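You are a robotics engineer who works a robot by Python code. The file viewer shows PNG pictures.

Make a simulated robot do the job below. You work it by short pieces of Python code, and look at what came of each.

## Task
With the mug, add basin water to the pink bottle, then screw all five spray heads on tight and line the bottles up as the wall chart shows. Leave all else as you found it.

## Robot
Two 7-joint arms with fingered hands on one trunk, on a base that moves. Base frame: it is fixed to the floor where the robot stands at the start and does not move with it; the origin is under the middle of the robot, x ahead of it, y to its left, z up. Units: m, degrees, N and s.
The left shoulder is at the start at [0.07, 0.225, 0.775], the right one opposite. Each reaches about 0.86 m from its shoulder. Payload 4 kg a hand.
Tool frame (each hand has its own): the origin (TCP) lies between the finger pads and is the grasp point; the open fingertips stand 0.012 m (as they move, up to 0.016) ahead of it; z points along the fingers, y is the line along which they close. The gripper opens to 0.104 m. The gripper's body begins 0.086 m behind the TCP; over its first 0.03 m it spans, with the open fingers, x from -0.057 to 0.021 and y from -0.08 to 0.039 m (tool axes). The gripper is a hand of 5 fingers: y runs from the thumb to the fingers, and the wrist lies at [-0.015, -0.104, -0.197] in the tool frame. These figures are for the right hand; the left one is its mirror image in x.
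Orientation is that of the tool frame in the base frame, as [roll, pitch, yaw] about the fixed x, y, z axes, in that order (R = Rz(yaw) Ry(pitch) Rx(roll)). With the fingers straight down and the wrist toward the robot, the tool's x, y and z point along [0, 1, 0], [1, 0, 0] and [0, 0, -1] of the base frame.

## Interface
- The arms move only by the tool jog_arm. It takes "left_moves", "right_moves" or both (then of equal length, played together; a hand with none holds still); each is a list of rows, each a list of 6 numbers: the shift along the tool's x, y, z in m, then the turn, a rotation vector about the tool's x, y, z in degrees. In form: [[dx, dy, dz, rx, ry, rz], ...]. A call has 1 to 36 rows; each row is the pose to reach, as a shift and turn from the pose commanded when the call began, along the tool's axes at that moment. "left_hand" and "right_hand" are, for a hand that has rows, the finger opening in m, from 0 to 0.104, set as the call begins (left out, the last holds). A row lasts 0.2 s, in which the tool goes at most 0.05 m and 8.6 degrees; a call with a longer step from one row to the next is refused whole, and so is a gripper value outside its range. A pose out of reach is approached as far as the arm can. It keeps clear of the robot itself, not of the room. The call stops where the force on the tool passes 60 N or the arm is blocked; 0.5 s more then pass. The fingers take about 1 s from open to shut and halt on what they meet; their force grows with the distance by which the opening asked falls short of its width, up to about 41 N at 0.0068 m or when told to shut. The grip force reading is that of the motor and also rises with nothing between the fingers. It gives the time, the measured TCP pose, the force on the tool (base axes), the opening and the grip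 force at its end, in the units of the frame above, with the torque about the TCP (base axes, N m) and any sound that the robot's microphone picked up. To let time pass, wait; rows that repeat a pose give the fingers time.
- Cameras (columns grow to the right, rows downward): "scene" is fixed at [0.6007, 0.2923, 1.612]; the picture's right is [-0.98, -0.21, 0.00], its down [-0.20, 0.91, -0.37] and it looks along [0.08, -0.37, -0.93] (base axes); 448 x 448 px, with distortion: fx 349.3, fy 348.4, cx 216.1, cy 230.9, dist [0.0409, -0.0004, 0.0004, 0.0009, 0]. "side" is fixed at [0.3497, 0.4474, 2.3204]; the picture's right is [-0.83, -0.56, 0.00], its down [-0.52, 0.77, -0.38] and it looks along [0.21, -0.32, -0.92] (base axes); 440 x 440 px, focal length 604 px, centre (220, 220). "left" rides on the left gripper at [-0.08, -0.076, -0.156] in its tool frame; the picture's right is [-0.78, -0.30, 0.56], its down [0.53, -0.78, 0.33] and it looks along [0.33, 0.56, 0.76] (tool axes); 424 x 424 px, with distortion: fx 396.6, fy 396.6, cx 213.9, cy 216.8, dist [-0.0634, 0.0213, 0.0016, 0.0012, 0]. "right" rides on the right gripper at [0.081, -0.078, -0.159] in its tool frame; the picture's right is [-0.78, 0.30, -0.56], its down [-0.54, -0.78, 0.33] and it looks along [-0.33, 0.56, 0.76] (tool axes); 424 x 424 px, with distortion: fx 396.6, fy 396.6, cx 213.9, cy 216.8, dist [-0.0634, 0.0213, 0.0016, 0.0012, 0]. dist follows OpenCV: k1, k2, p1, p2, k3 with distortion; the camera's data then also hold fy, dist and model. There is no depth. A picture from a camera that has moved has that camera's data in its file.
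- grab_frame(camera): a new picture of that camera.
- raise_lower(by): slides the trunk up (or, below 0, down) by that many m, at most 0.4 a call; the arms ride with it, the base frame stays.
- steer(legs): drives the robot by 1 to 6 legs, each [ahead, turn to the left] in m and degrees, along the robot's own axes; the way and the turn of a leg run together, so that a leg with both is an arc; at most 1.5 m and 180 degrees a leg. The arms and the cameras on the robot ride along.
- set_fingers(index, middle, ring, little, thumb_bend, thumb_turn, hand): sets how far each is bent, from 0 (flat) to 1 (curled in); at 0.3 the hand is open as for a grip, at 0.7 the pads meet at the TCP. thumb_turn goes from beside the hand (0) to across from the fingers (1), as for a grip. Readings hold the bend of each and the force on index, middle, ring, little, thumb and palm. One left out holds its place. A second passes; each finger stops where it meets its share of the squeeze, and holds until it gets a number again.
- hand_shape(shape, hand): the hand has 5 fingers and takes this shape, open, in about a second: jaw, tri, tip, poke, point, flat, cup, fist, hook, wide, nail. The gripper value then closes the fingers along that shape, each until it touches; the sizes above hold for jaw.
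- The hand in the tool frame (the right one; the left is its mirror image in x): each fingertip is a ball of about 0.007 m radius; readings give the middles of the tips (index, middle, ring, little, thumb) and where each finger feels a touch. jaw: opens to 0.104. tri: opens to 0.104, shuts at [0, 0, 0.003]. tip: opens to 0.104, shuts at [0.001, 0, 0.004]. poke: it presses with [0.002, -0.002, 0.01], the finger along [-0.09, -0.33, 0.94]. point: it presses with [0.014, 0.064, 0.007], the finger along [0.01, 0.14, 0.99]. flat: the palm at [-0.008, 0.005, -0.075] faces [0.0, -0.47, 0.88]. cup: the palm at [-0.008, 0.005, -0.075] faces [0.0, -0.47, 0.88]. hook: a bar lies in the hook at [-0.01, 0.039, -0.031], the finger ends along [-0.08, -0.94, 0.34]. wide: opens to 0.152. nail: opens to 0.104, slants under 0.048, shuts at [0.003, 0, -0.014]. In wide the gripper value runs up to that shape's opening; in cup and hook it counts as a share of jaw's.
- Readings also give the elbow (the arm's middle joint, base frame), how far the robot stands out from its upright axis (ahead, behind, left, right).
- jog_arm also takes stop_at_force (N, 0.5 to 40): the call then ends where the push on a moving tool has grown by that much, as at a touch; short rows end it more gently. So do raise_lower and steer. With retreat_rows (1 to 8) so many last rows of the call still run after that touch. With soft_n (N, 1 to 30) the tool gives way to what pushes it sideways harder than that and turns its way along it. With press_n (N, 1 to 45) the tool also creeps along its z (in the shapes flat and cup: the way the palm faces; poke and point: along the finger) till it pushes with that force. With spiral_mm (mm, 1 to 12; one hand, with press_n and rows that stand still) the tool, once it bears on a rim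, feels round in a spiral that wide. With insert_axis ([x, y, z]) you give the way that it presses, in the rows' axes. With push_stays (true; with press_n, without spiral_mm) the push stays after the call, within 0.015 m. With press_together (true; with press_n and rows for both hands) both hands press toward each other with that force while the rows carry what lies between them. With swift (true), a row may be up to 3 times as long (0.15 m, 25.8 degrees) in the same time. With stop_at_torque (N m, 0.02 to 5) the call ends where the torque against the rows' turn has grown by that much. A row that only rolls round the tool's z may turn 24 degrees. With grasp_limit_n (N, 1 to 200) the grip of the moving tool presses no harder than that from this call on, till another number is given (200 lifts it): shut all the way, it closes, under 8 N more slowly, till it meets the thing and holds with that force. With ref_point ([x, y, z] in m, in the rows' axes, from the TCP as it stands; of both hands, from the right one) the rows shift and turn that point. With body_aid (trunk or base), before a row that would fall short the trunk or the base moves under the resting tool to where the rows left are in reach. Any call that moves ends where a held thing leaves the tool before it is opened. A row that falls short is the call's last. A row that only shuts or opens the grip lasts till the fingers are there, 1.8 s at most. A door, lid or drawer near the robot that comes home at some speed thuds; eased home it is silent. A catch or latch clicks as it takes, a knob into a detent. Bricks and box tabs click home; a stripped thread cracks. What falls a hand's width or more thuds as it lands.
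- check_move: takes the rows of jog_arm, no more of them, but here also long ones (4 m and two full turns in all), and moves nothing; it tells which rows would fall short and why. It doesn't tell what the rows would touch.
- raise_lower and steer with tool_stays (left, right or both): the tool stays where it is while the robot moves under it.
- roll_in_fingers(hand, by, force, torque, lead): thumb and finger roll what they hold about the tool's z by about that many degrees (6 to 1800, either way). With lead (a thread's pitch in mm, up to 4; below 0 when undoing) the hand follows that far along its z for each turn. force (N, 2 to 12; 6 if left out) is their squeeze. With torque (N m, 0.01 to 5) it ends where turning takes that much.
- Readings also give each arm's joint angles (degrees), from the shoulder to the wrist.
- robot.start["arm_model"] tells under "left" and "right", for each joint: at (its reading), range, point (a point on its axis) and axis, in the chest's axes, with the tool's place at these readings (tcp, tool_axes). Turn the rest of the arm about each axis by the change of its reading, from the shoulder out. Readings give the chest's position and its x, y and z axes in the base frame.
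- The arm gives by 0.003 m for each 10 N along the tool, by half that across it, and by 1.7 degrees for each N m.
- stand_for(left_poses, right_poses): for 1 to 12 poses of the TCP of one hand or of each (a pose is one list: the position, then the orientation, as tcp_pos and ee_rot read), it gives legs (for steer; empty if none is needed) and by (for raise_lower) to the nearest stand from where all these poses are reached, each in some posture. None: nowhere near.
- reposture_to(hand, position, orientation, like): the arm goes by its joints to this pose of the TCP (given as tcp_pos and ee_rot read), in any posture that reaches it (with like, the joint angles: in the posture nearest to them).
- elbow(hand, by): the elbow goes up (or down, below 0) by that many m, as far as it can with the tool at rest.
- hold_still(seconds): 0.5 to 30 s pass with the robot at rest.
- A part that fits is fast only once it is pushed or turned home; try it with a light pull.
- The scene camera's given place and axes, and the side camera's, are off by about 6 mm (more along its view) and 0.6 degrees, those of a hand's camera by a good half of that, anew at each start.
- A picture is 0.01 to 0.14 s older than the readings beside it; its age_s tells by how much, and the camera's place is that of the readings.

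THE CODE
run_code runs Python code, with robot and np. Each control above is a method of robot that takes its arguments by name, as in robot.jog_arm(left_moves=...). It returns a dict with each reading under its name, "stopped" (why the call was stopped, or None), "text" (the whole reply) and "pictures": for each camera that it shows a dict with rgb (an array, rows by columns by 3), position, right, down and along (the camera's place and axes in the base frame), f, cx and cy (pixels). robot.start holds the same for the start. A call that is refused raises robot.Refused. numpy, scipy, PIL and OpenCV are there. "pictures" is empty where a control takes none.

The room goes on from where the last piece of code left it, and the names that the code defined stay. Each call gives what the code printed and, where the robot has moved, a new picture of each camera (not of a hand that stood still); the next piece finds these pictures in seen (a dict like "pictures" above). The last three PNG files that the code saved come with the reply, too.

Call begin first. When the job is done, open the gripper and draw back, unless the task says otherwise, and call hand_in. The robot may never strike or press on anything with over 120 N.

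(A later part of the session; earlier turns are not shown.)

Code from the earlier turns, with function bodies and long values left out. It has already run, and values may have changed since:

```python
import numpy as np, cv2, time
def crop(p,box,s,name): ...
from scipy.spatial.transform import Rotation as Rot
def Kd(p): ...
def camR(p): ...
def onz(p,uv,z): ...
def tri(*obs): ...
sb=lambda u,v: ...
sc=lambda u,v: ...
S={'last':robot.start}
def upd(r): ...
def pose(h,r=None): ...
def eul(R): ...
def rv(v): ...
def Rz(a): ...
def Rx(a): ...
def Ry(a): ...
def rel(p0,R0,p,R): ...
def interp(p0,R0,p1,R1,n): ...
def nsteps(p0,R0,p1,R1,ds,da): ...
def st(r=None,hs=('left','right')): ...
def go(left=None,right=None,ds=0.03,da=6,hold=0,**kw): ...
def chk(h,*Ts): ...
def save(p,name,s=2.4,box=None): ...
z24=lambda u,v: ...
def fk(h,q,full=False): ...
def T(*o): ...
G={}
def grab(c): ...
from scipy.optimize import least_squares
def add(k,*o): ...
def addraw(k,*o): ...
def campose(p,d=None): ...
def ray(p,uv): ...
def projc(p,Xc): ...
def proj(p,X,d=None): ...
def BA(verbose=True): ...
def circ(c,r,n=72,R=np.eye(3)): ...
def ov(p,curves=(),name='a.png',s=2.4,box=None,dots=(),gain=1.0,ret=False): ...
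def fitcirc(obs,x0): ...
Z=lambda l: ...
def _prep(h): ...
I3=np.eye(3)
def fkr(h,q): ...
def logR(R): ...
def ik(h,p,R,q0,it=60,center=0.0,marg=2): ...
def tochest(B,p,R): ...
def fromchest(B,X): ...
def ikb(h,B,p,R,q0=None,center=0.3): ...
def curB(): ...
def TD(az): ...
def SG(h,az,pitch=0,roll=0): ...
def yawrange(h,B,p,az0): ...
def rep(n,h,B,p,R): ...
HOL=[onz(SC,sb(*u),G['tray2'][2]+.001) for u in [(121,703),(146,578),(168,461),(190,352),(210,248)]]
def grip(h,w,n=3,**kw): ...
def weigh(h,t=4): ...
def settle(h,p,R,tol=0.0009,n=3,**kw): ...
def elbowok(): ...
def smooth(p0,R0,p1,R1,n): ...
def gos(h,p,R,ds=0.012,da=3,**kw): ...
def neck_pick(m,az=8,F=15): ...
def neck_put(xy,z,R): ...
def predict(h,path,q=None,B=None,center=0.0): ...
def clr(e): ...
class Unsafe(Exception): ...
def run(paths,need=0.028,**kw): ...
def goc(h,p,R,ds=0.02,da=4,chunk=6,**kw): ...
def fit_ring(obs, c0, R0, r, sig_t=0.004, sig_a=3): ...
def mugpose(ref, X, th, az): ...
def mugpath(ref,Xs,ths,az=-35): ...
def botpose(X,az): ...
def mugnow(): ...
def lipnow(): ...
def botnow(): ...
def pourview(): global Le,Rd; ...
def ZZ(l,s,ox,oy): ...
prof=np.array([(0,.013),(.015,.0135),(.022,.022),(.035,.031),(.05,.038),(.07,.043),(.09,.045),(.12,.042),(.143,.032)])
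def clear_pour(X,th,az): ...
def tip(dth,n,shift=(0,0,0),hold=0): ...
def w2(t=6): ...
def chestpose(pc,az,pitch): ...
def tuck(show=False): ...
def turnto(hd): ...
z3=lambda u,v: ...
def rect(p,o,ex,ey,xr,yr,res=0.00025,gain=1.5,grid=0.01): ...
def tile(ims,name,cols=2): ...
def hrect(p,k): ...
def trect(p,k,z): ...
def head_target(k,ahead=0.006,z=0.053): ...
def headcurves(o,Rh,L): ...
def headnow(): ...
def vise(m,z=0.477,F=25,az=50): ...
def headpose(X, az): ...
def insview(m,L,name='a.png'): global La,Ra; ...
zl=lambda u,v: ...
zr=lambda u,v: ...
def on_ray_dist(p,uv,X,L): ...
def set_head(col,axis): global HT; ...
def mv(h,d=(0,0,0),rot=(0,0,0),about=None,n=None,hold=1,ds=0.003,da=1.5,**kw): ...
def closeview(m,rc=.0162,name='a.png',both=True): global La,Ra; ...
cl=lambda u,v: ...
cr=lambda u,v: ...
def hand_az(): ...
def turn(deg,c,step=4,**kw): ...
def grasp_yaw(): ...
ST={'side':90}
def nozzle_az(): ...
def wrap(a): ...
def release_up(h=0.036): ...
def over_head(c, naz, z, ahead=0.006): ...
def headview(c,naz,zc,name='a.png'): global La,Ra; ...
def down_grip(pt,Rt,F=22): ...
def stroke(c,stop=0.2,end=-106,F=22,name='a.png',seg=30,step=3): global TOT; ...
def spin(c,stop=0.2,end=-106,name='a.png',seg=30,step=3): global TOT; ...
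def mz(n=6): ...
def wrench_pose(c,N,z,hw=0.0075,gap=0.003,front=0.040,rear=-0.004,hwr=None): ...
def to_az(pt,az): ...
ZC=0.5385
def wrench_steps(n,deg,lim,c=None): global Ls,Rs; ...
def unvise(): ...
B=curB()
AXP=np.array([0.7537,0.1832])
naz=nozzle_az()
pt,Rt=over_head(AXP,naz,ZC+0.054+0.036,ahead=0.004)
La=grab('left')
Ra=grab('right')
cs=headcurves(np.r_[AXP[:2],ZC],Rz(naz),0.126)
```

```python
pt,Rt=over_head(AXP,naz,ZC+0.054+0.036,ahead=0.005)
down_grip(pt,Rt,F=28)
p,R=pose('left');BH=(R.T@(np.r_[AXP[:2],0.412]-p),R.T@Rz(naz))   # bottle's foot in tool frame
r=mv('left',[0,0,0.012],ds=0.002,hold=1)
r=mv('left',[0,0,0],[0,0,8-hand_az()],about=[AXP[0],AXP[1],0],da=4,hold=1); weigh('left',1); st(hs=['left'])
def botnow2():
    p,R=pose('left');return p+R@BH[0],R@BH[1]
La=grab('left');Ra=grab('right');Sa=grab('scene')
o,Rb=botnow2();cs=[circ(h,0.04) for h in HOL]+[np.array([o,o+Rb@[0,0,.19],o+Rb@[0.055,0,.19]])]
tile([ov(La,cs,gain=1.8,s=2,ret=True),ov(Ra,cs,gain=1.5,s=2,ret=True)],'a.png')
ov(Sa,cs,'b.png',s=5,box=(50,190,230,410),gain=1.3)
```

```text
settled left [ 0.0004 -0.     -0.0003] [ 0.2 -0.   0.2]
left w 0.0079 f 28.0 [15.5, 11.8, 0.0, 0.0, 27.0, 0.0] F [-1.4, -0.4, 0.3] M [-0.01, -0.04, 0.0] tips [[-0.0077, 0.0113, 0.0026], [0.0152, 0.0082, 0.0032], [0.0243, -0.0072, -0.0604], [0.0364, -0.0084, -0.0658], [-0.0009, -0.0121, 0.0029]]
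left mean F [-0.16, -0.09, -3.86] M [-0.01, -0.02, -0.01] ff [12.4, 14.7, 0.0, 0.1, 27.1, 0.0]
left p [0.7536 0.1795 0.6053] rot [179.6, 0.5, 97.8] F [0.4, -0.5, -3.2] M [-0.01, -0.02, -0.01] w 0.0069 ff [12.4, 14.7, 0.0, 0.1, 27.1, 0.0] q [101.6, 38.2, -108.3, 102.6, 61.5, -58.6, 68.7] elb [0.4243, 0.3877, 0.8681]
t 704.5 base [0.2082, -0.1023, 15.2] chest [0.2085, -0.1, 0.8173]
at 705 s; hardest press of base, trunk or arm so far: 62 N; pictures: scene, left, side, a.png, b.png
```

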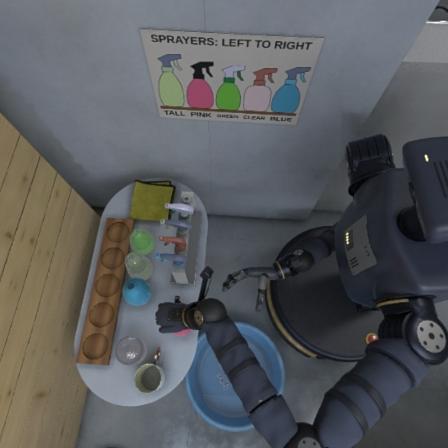

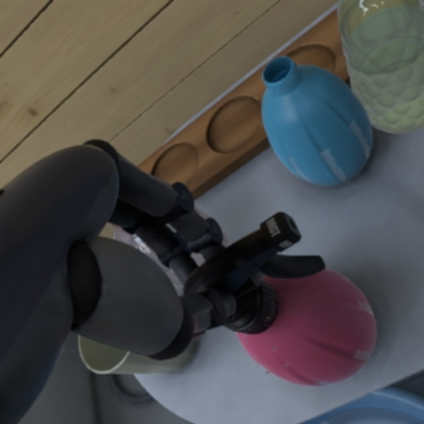

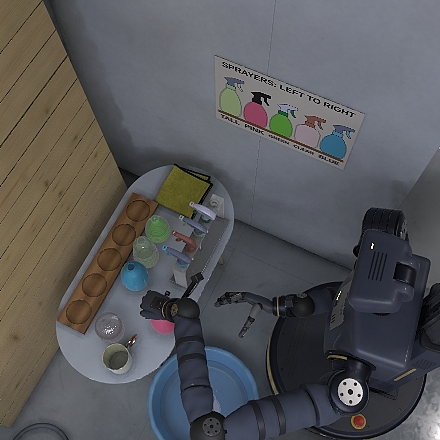

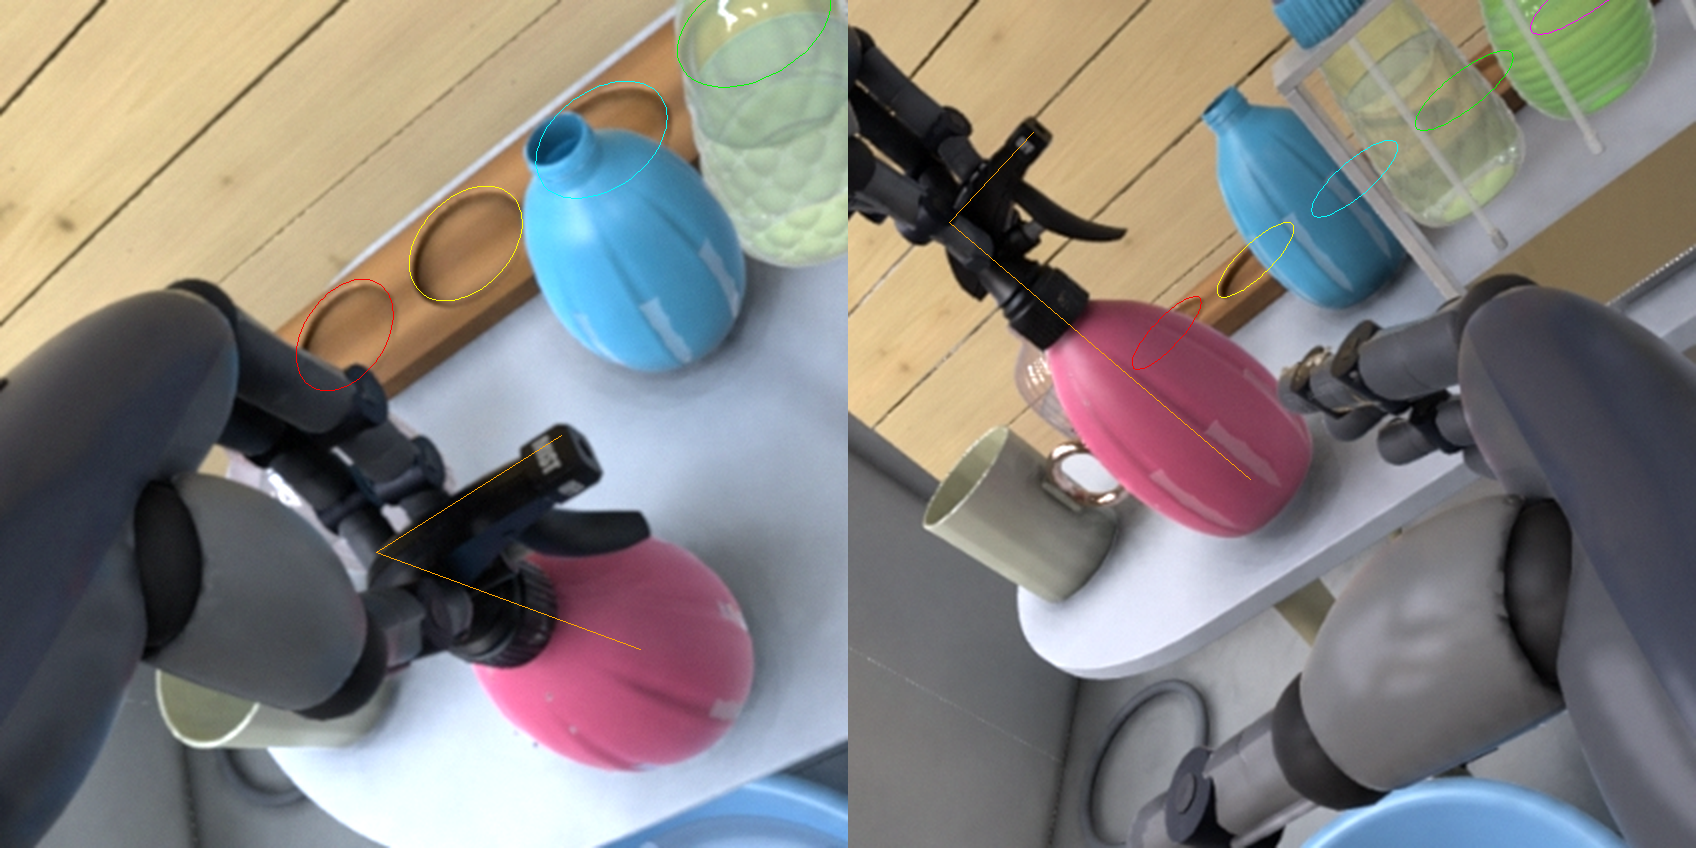

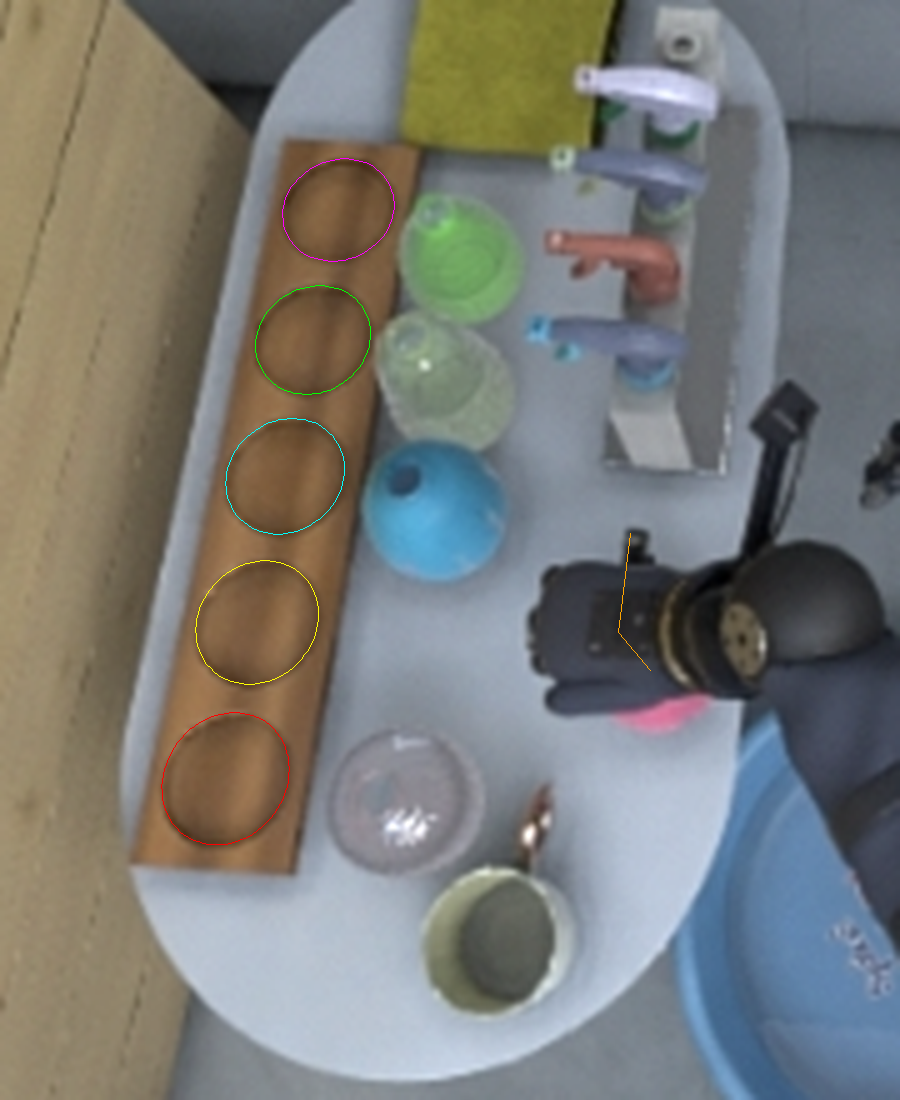

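```python
def turnstay(hd):
    d=hd-S['last']['robot x, y, heading'][2];B=curB()
    e=tochest(B,S['last']['right_elbow'],I3)[0];c=[clr(fromchest([B[0],B[1],B[2]+d*t,B[3]],e)) for t in np.linspace(0,1,8)]
    if min(c)<0.028: raise Unsafe(f'turn right {c}')
    q=np.radians(S['last']['left_joint angles']);cl=[]
    for t in np.linspace(0,1,8)[1:]:
        ok,el,q=predict('left',[pose('left')],q=q,B=[B[0],B[1],B[2]+d*t,B[3]])[0];cl.append(clr(el))
        if not ok: raise Unsafe('left ik')
    if min(cl)<0.028: raise Unsafe(f'turn left {cl}')
    r=upd(robot.steer(legs=[[0,float(d)]],tool_stays='left'));print('base',r['robot x, y, heading'],'clr',round(min(c),3),round(min(cl),3))
    if r['stopped']: raise RuntimeError('stopped')
p,R=pose('left')
gos('left',[p[0],p[1],0.765],R,ds=0.015)
st(hs=['left'])
turnstay(-15);st()
```

```text
left p [0.7533 0.177  0.7655] rot [179.6, 0.5, 97.8] F [0.5, 0.9, -4.0] M [0.01, 0.0, -0.01] w 0.0068 ff [16.1, 12.8, 0.1, 0.0, 28.4, 0.1] q [116.1, 37.1, -100.6, 96.9, 81.3, -69.9, 55.8] elb [0.4093, 0.3793, 0.9361]
t 708.9 base [0.2082, -0.1023, 15.2] chest [0.2081, -0.0989, 0.8201]
base [0.2089, -0.1016, -15.5] clr 0.126 0.131
left p [0.7542 0.175  0.7652] rot [179.8, 0.2, 97.5] F [-0.4, -0.8, -3.8] M [0.02, 0.04, -0.01] w 0.0069 ff [14.5, 13.0, 0.1, 0.0, 27.3, 0.0] q [125.7, 83.9, -99.3, 120.5, 74.9, -90.6, 56.1] elb [0.4636, 0.4003, 0.8469]
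right p [ 0.6156 -0.1361  0.5182] rot [174.4, -78.9, 46.4] F [0.4, -0.2, 0.0] M [-0.01, -0.01, 0.04] w 0.1032 ff [0.1, 0.0, 0.0, 0.0, 0.0, 0.1] q [-24.3, -1.5, -37.9, 117.9, -56.0, -21.9, 122.4] elb [0.1061, -0.2826, 0.5143]
t 714.0 base [0.2089, -0.1016, -15.5] chest [0.2091, -0.0986, 0.8183]
at 714 s; hardest press of base, trunk or arm so far: 62 N; pictures: scene, right, left, side
```

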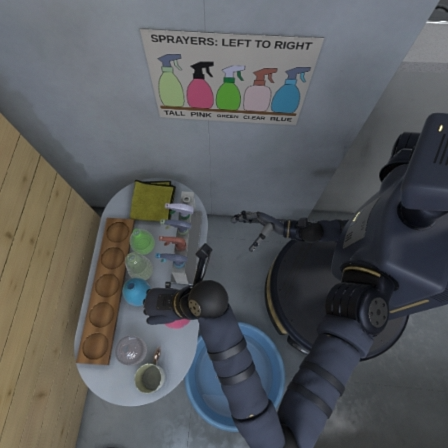

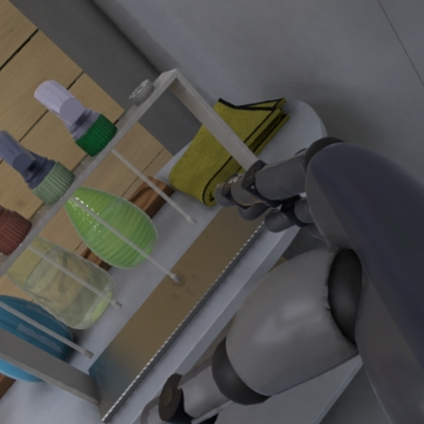

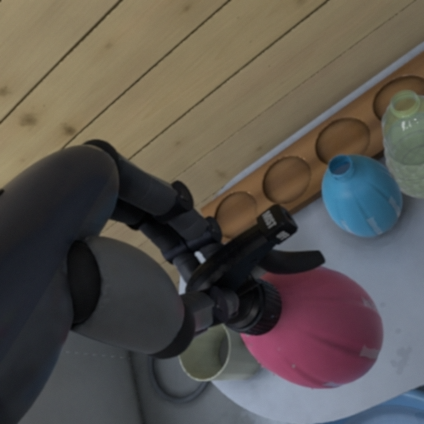

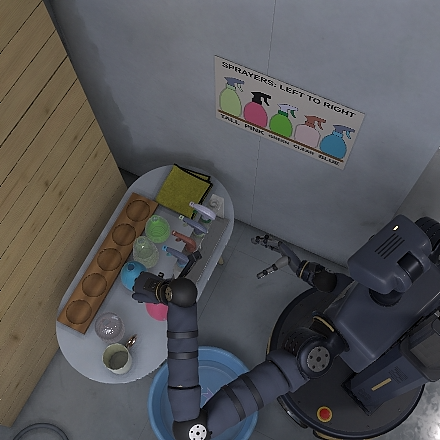

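```python
Lb=La;La=grab('left');print(S['last']['left_fingertips'],S['last']['left_finger forces'])
def botcurves(o,Rb,prof):
    return [circ(o+Rb@[0,0,z],r,R=Rb) for z,r in prof]+[np.array([o,o+Rb@[0,0,.19],o+Rb@[0.055,0,.19]])]
o,Rb=botnow2();pr_=[(0.045,0.039),(0.1265,0.0162)]
cs=botcurves(o,Rb,pr_)
S0=S['last'];S['last']=Lb['rd'];o0,Rb0=botnow2();S['last']=S0
tile([ov(Lb,botcurves(o0,Rb0,pr_),gain=1.8,s=3.3,box=(160,170,424,424),ret=True),ov(La,cs,gain=1.8,s=3.3,box=(160,170,424,424),ret=True)],'a.png')
print(prof)
```

```text
[[-0.0078, 0.011, 0.0031], [0.0089, 0.0102, 0.0035], [0.0253, -0.0036, -0.0651], [0.0365, -0.0061, -0.0715], [-0.0006, -0.0111, 0.0031]] [14.5, 13.0, 0.1, 0.0, 27.3, 0.0]
[[0.     0.013 ]
 [0.015  0.0135]
 [0.022  0.022 ]
 [0.035  0.031 ]
 [0.05   0.038 ]
 [0.07   0.043 ]
 [0.09   0.045 ]
 [0.12   0.042 ]
 [0.143  0.032 ]]
at 716 s; hardest press of base, trunk or arm so far: 62 N; pictures: a.png
```

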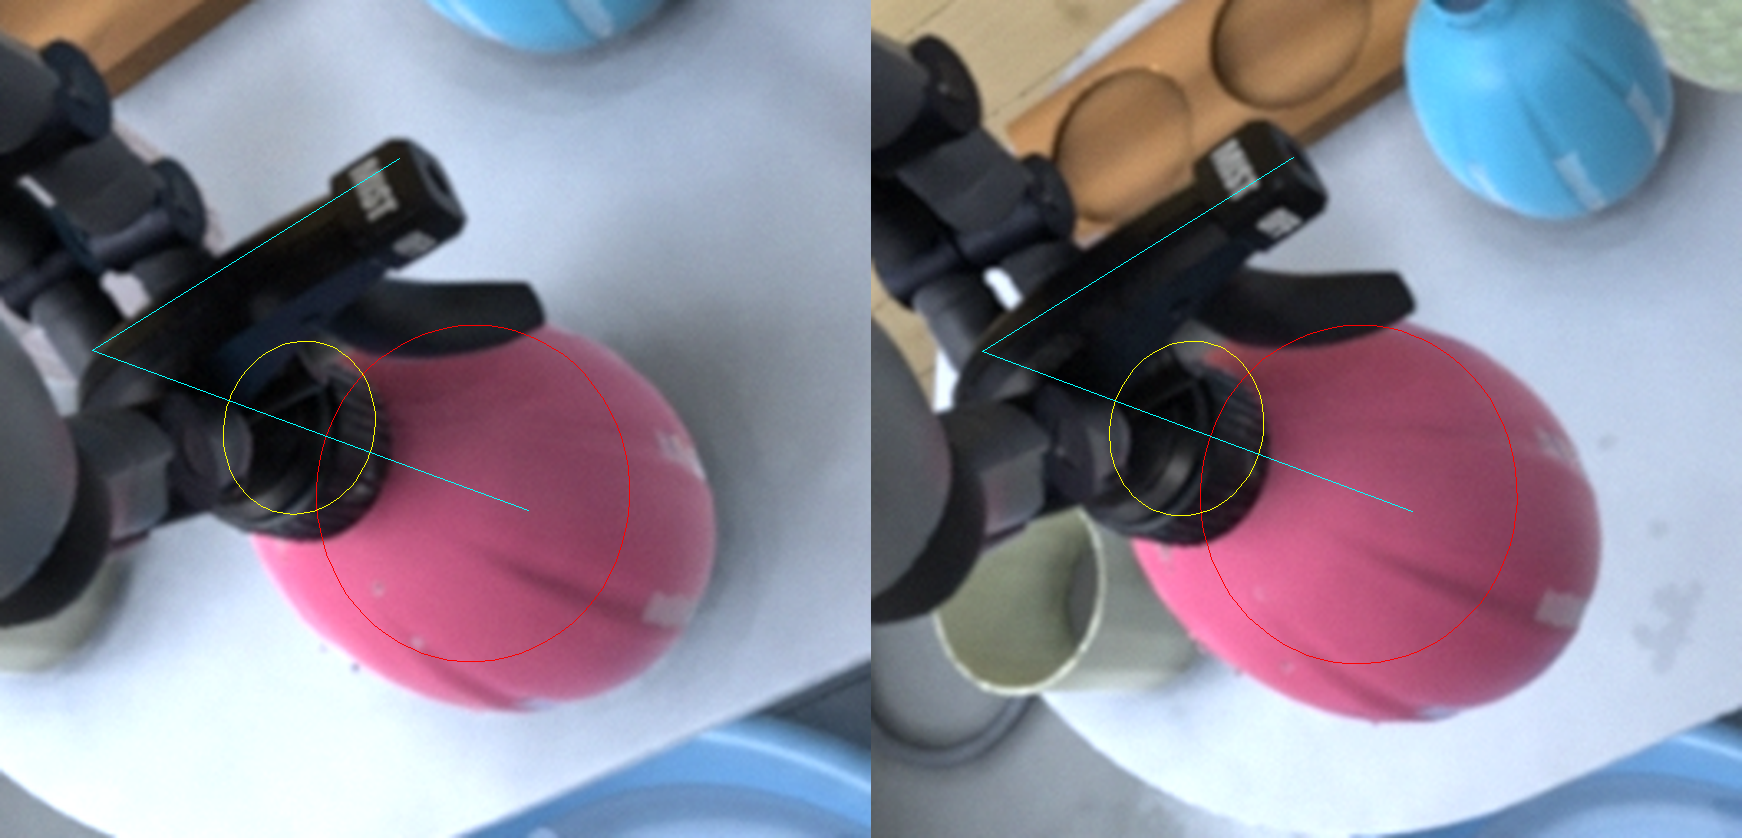

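```python
def sil_res(p,uvs,o,Rb,zs,rs):
    out=[];zz=np.linspace(zs[0],zs[-1],80);rr=np.interp(zz,zs,rs)
    for uv in uvs:
        c,v=ray(p,uv);c=Rb.T@(c-o);v=Rb.T@v
        if abs(v[2])>0.25:
            t=(zz-c[2])/v[2];X=c+t[:,None]*v;d=(np.hypot(X[:,0],X[:,1])-rr)
            i=np.argmin(d);n=X[i,:2]/np.linalg.norm(X[i,:2]);s=abs(v[2])/np.hypot(v[2],n@v[:2]);out.append(d[i]*s)
        else:
            t0=-(c[:2]@v[:2])/(v[:2]@v[:2]);t=t0+np.linspace(-.04,.04,161);X=c+t[:,None]*v
            d=np.hypot(X[:,0],X[:,1])-np.interp(X[:,2],zs,rs);d=np.where(X[:,2]<zs[0],np.maximum(d,zs[0]-X[:,2]),d);out.append(d.min())
    return np.array(out)
def pinkmask(p):
    a=np.asarray(p['rgb']).astype(float);m=((a[...,0]-a[...,1])>0.22*a[...,0])&(a[...,2]>a[...,1]*1.05)&(a[...,0]>45)
    m=cv2.morphologyEx(m.astype(np.uint8),cv2.MORPH_CLOSE,np.ones((3,3),np.uint8));return m
def hullpts(m,step=8):
    n,lab,s,_=cv2.connectedComponentsWithStats(m);k=1+np.argmax(s[1:,4]);c=max(cv2.findContours((lab==k).astype(np.uint8),cv2.RETR_EXTERNAL,cv2.CHAIN_APPROX_NONE)[0],key=len)[:,0]
    H=cv2.convexHull(c);keep=[x for x in c[::step] if cv2.pointPolygonTest(H,(float(x[0]),float(x[1])),True)<0.8]
    keep=np.array(keep,float);cen=keep.mean(0);return keep+0.4*(keep-cen)/np.linalg.norm(keep-cen,axis=1)[:,None]
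PZ=0.143-prof[::-1,0];PR=prof[::-1,1]
def fit_bot(obs,o0,Rb0,zs,rs,piv=0.18,st_=0.002,sa=4,free_scale=False):
    def mk(x):
        R=rv([x[3],x[4],0])@Rb0;P_=o0+Rb0[:,2]*piv;return P_+x[:3]-R[:,2]*piv,R
    def f(x):
        o,R=mk(x);return np.r_[np.concatenate([sil_res(p,u,o,R,zs,rs*(1+x[5])) for p,u in obs])/0.0007,x[:3]/st_,x[3:5]/sa,x[5]/(0.1 if free_scale else 0.005)]
    s=least_squares(f,np.zeros(6),x_scale=[.001]*3+[1,1,.01],diff_step=None,loss='soft_l1');o,R=mk(s.x)
    print('fit',s.x.round(4),'foot shift',(o-o0).round(4),'med',np.median(np.abs(s.fun[:-6])).round(2));return o,R
uL0=hullpts(pinkmask(Lb));uR0=hullpts(pinkmask(Ra));uL=hullpts(pinkmask(La))
o1,R1=fit_bot([(Lb,uL0),(Ra,uR0)],o0,Rb0,PZ,PR,free_scale=True)
o2,R2=fit_bot([(La,uL)],o,Rb,PZ,PR)
def pcurves(o,R,zs,rs): return [circ(o+R[:,2]*z,r,R=R) for z,r in zip(zs,rs)]
tile([ov(Lb,pcurves(o1,R1,PZ,PR),gain=1.8,s=3,box=(160,170,424,424),ret=True),ov(Ra,pcurves(o1,R1,PZ,PR),gain=1.8,s=3,box=(0,70,264,324),ret=True),ov(La,pcurves(o2,R2,PZ,PR),gain=1.8,s=3,box=(160,170,424,424),ret=True)],'a.png',3)
```

```text
fit [-0.0071  0.0002 -0.0029 -3.1496 -0.0622 -0.0244] foot shift [-0.0069 -0.0096 -0.0025] med 0.65
fit [-0.0023  0.0046 -0.0058 -3.8717  2.4001 -0.0142] foot shift [-0.0098 -0.0075 -0.0052] med 0.28
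at 716 s; hardest press of base, trunk or arm so far: 62 N; pictures: none, as the robot has not moved
```

```python
tile([ov(Lb,pcurves(o1,R1,PZ,PR),gain=1.8,s=3,box=(160,170,424,424),ret=True),ov(Ra,pcurves(o1,R1,PZ,PR),gain=1.8,s=3,box=(0,70,264,324),ret=True),ov(La,pcurves(o2,R2,PZ,PR),gain=1.8,s=3,box=(160,170,424,424),ret=True)],'b.png',2)
print(pose('left')[0],o2,R2[:,2])
```

```text
[0.7542 0.175  0.7652] [0.7444 0.1721 0.5797] [0.0414 0.071  0.9966]
at 716 s; hardest press of base, trunk or arm so far: 62 N; pictures: b.png
```

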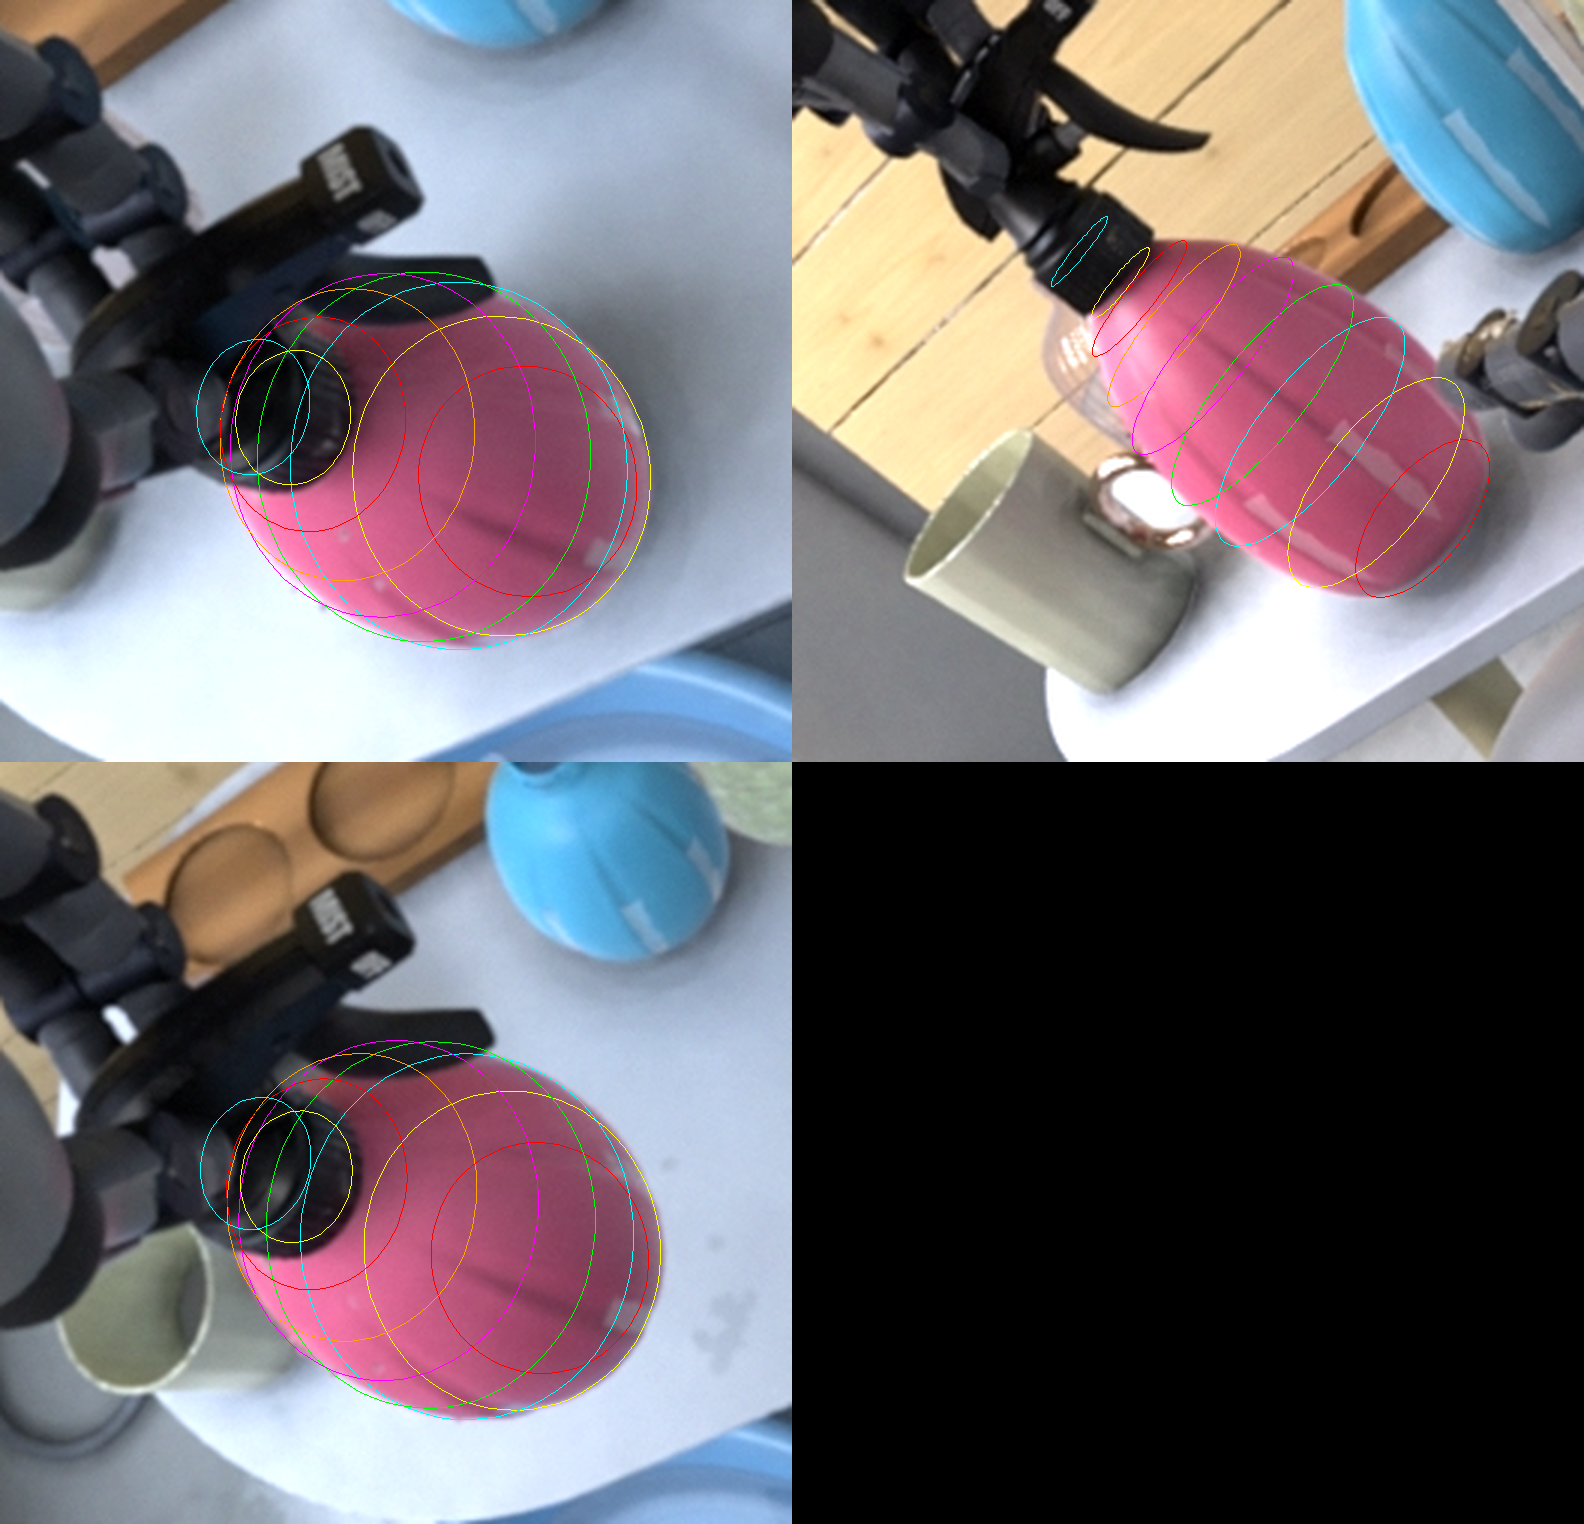

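```python
def bluemask(p,c):
    a=np.asarray(p['rgb']).astype(float);m=((a[...,2]-a[...,0])>0.36*a[...,2])&(a[...,2]>40)
    m=cv2.morphologyEx(m.astype(np.uint8),cv2.MORPH_CLOSE,np.ones((3,3),np.uint8))
    mk=np.zeros_like(m);P_=np.vstack([proj(p,x) for x in pcurves(np.r_[c[:2],0.412],I3,PZ[:-1],PR[:-1]+0.006)]);cv2.fillConvexPoly(mk,cv2.convexHull(P_.astype(np.int32)),1);return m*mk
c=G['blue'];obs=[(p,hullpts(bluemask(p,c),5)) for p in (La,Lb,Ra)]
obs=[(p,np.array([u for u in us if np.linalg.norm(u-proj(p,c-[0,0,0.012])[0])>19])) for p,us in obs]
PZ2=np.array([0,0.006,0.015,0.03,0.05,0.07,0.09,0.105,0.118,0.126,0.143]);r0=np.interp(PZ2,PZ,PR)
def f(x):
    o=np.r_[c[:2]+x[:2],0.412];rs=r0+np.r_[x[2:],0,0]
    return np.r_[np.concatenate([sil_res(p,u,o,I3,PZ2,rs) for p,u in obs])/0.0007,x[:2]/0.003,x[2:]/0.004,np.diff(x[2:],2)/0.0015]
s=least_squares(f,np.zeros(11),x_scale=[.001]*11,loss='soft_l1');PR2=r0+np.r_[s.x[2:],0,0];print(s.x[:2],PR2.round(4),np.median(np.abs(s.fun)))
o1,R1=fit_bot([(Lb,uL0),(Ra,uR0)],o0,Rb0,PZ2,PR2,free_scale=True)
o2,R2=fit_bot([(La,uL)],o,Rb,PZ2,PR2)
ob=np.r_[c[:2]+s.x[:2],0.412]
tile([ov(Lb,pcurves(ob,I3,PZ2,PR2),gain=1.8,s=4,box=(230,30,410,210),ret=True),ov(Ra,pcurves(ob,I3,PZ2,PR2),gain=1.8,s=4,box=(140,10,320,190),ret=True)],'a.png',2)
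```

```text
[-0.0012 -0.0001] [0.0273 0.033  0.0397 0.0424 0.0433 0.0418 0.0363 0.0301 0.021  0.0159 0.013 ] 0.7836524358344956
fit [-0.0079  0.0004 -0.0026 -2.8843 -0.7174  0.0213] foot shift [-0.0056 -0.0087 -0.0022] med 1.03
fit [-0.0046  0.0032  0.0006 -3.6188  1.7156  0.0002] foot shift [-0.01   -0.0082  0.001 ] med 0.35
at 716 s; hardest press of base, trunk or arm so far: 62 N; pictures: a.png
```

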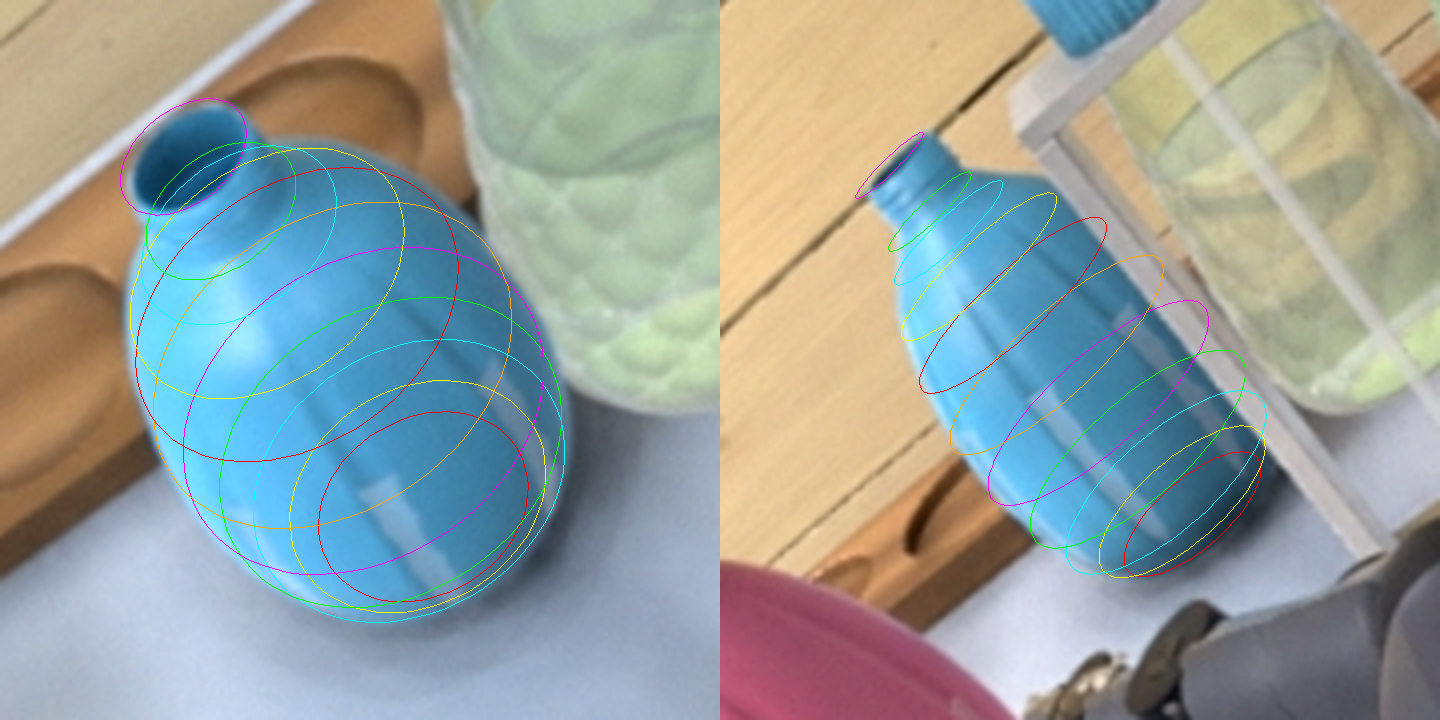

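```python
def set_bot(o,Rb):
    global BH
    p,R=pose('left');BH=(R.T@(o-p),R.T@Rb)
def botpose2(X,az):
    R=TD(az);n=R@BH[1][:,2];axx=np.cross(n,[0,0,1]);s=np.linalg.norm(axx)
    if s>1e-6: R=Rot.from_rotvec(axx/s*np.arcsin(s)).as_matrix()@R
    return np.array(X,float)-R@BH[0],R
set_bot(o2,R2)
gos('left',*botpose2(np.r_[HOL[1][:2],0.585],8),ds=0.015)
gos('left',*botpose2(np.r_[HOL[1][:2],0.50],8),ds=0.012,stop_at_force=3);st(hs=['left'])
La=grab('left');o,Rb=botnow2();o2,R2=fit_bot([(La,hullpts(pinkmask(La)))],o,Rb,PZ2,PR2)
ov(La,pcurves(o2,R2,PZ2[[0,4,9]],PR2[[0,4,9]])+[circ(h,0.039) for h in HOL],'a.png',gain=1.7,s=3)
print(o2,R2[:,2])
```

```text
left p [1.021  0.2002 0.6788] rot [177.8, -3.4, 98.1] F [-1.2, 0.9, -3.7] M [0.0, -0.04, -0.02] w 0.007 ff [16.4, 11.6, 0.0, 0.1, 27.7, 0.0] q [102.0, 50.4, -102.7, 56.1, 74.7, -58.9, 33.3] elb [0.6113, 0.2772, 0.8649]
t 726.4 base [0.2089, -0.1016, -15.4] chest [0.2095, -0.1001, 0.8195]
fit [-0.0018 -0.0005 -0.0009 -1.4251 -2.3568  0.0001] foot shift [ 0.0056 -0.005  -0.0007] med 0.56
[1.0213 0.2037 0.4988] [-0.038   0.0247  0.999 ]
at 727 s; hardest press of base, trunk or arm so far: 62 N; pictures: scene, left, side, a.png
```

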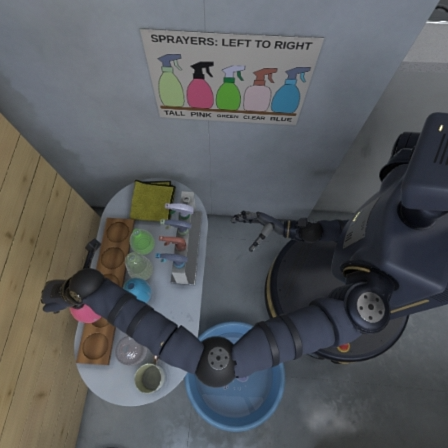

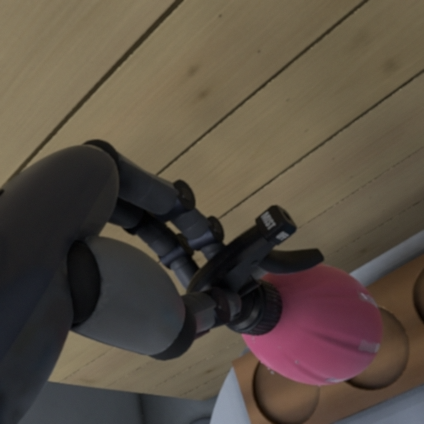

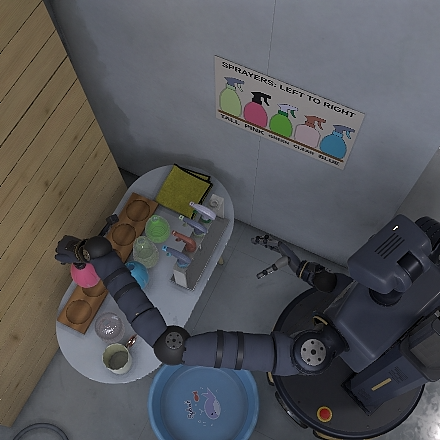

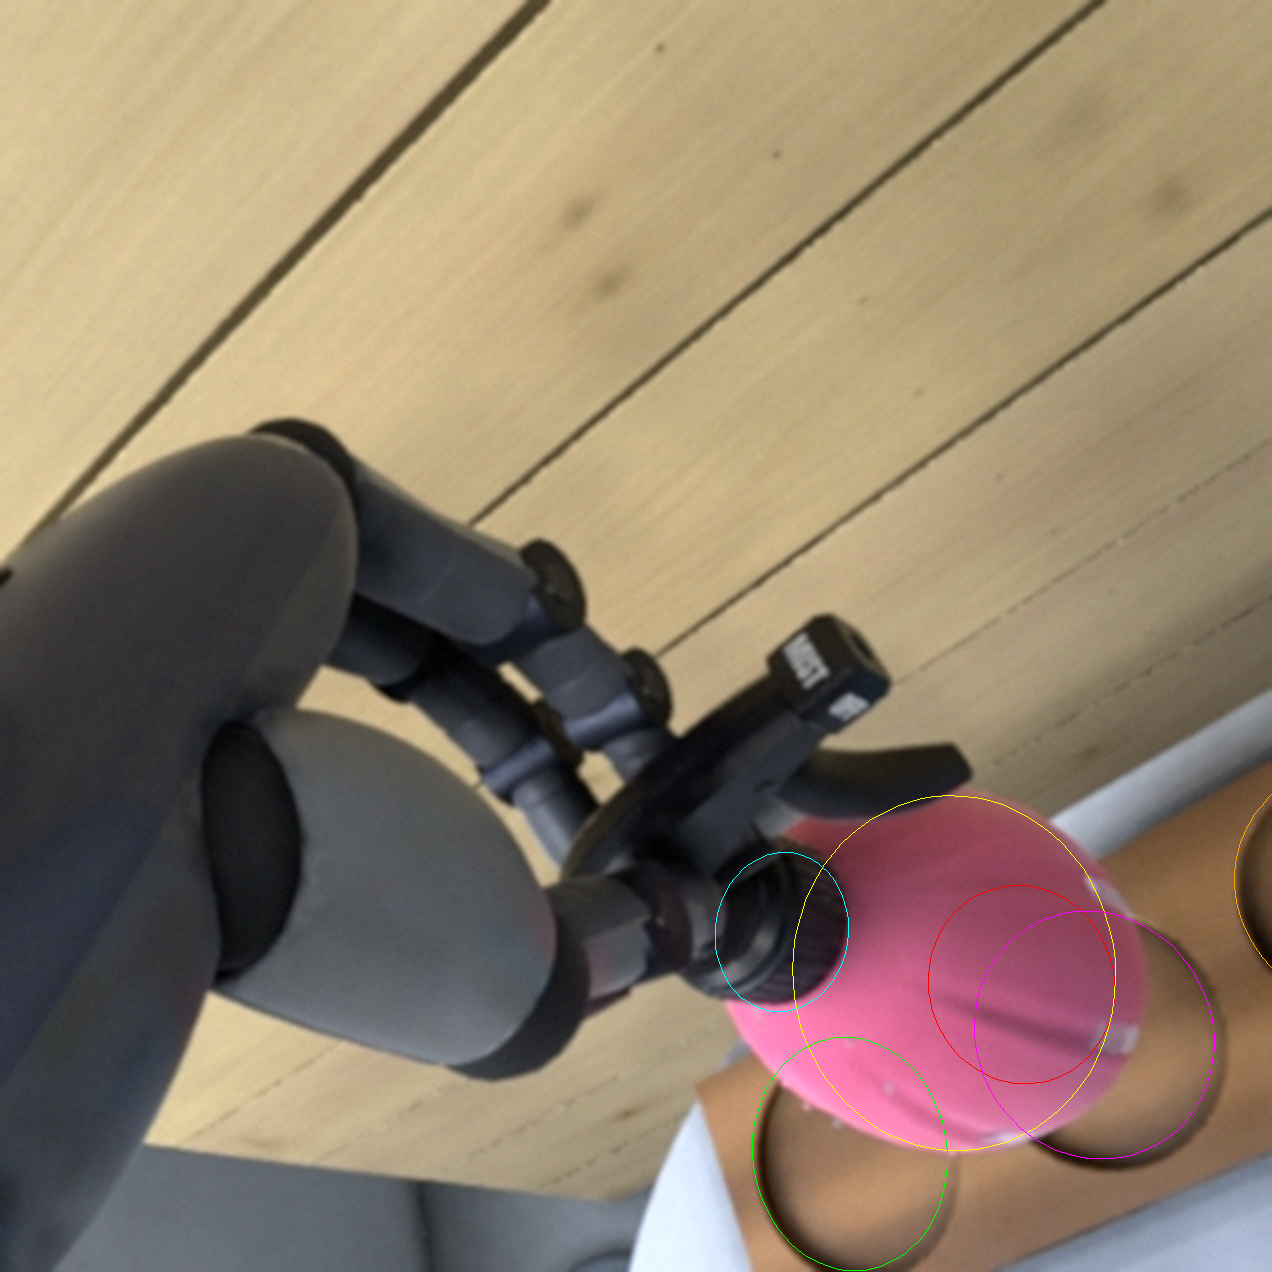

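```python
HOL=[h+[-0.002,-0.0005,0] for h in HOL]
r=mv('left',[-0.006,0.003,-0.06],ds=0.006,stop_at_force=3)
La=grab('left');o,Rb=botnow2();o2,R2=fit_bot([(La,hullpts(pinkmask(La)))],o,Rb,PZ2,PR2);print(o2,R2[:,2])
if not r['stopped']:
    r=mv('left',[0,0,-0.03],ds=0.0015,stop_at_force=3)
weigh('left',1);st(hs=['left'])
Lb=grab('left');Sa=grab('side');Sb=grab('scene')
tile([ov(La,pcurves(o2,R2,PZ2[[0,4,9]],PR2[[0,4,9]])+[circ(h,0.039) for h in HOL],gain=1.7,s=3,box=(160,160,424,424),ret=True),ov(Lb,[circ(h,0.039) for h in HOL],gain=1.7,s=3,box=(160,160,424,424),ret=True),
 ov(Sa,[circ(h,0.039) for h in HOL],gain=1.4,s=6,box=(40,210,172,342),ret=True),ov(Sb,[circ(h,0.039) for h in HOL],gain=1.4,s=6,box=(40,240,172,372),ret=True)],'a.png')
```

```text
fit [-0.0016 -0.0005 -0.0005 -3.3717 -2.2447  0.0005] foot shift [ 0.0054 -0.0111 -0.0001] med 0.36
[1.0149 0.2013 0.4393] [-0.0343  0.0588  0.9977]
STOPPED: stopped in row 13 (left hand): the force on the tool changed by as much as was asked; the commanded pose now lies on the row's line, as far along as the tool got
left mean F [0.01, -0.28, -2.8] M [-0.03, 0.04, -0.03] ff [16.1, 13.2, 0.1, 0.0, 29.3, 0.0]
left p [1.0157 0.2032 0.6041] rot [177.9, -3.4, 98.1] F [0.5, -0.5, -2.8] M [-0.03, 0.04, -0.03] w 0.0062 ff [16.1, 13.2, 0.1, 0.0, 29.3, 0.0] q [95.3, 52.3, -104.2, 59.3, 71.4, -51.8, 38.8] elb [0.6082, 0.2855, 0.8329]
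t 734.5 base [0.2089, -0.1016, -15.4] chest [0.2092, -0.0991, 0.8185]
at 735 s; hardest press of base, trunk or arm so far: 62 N; pictures: scene, left, side, a.png
```

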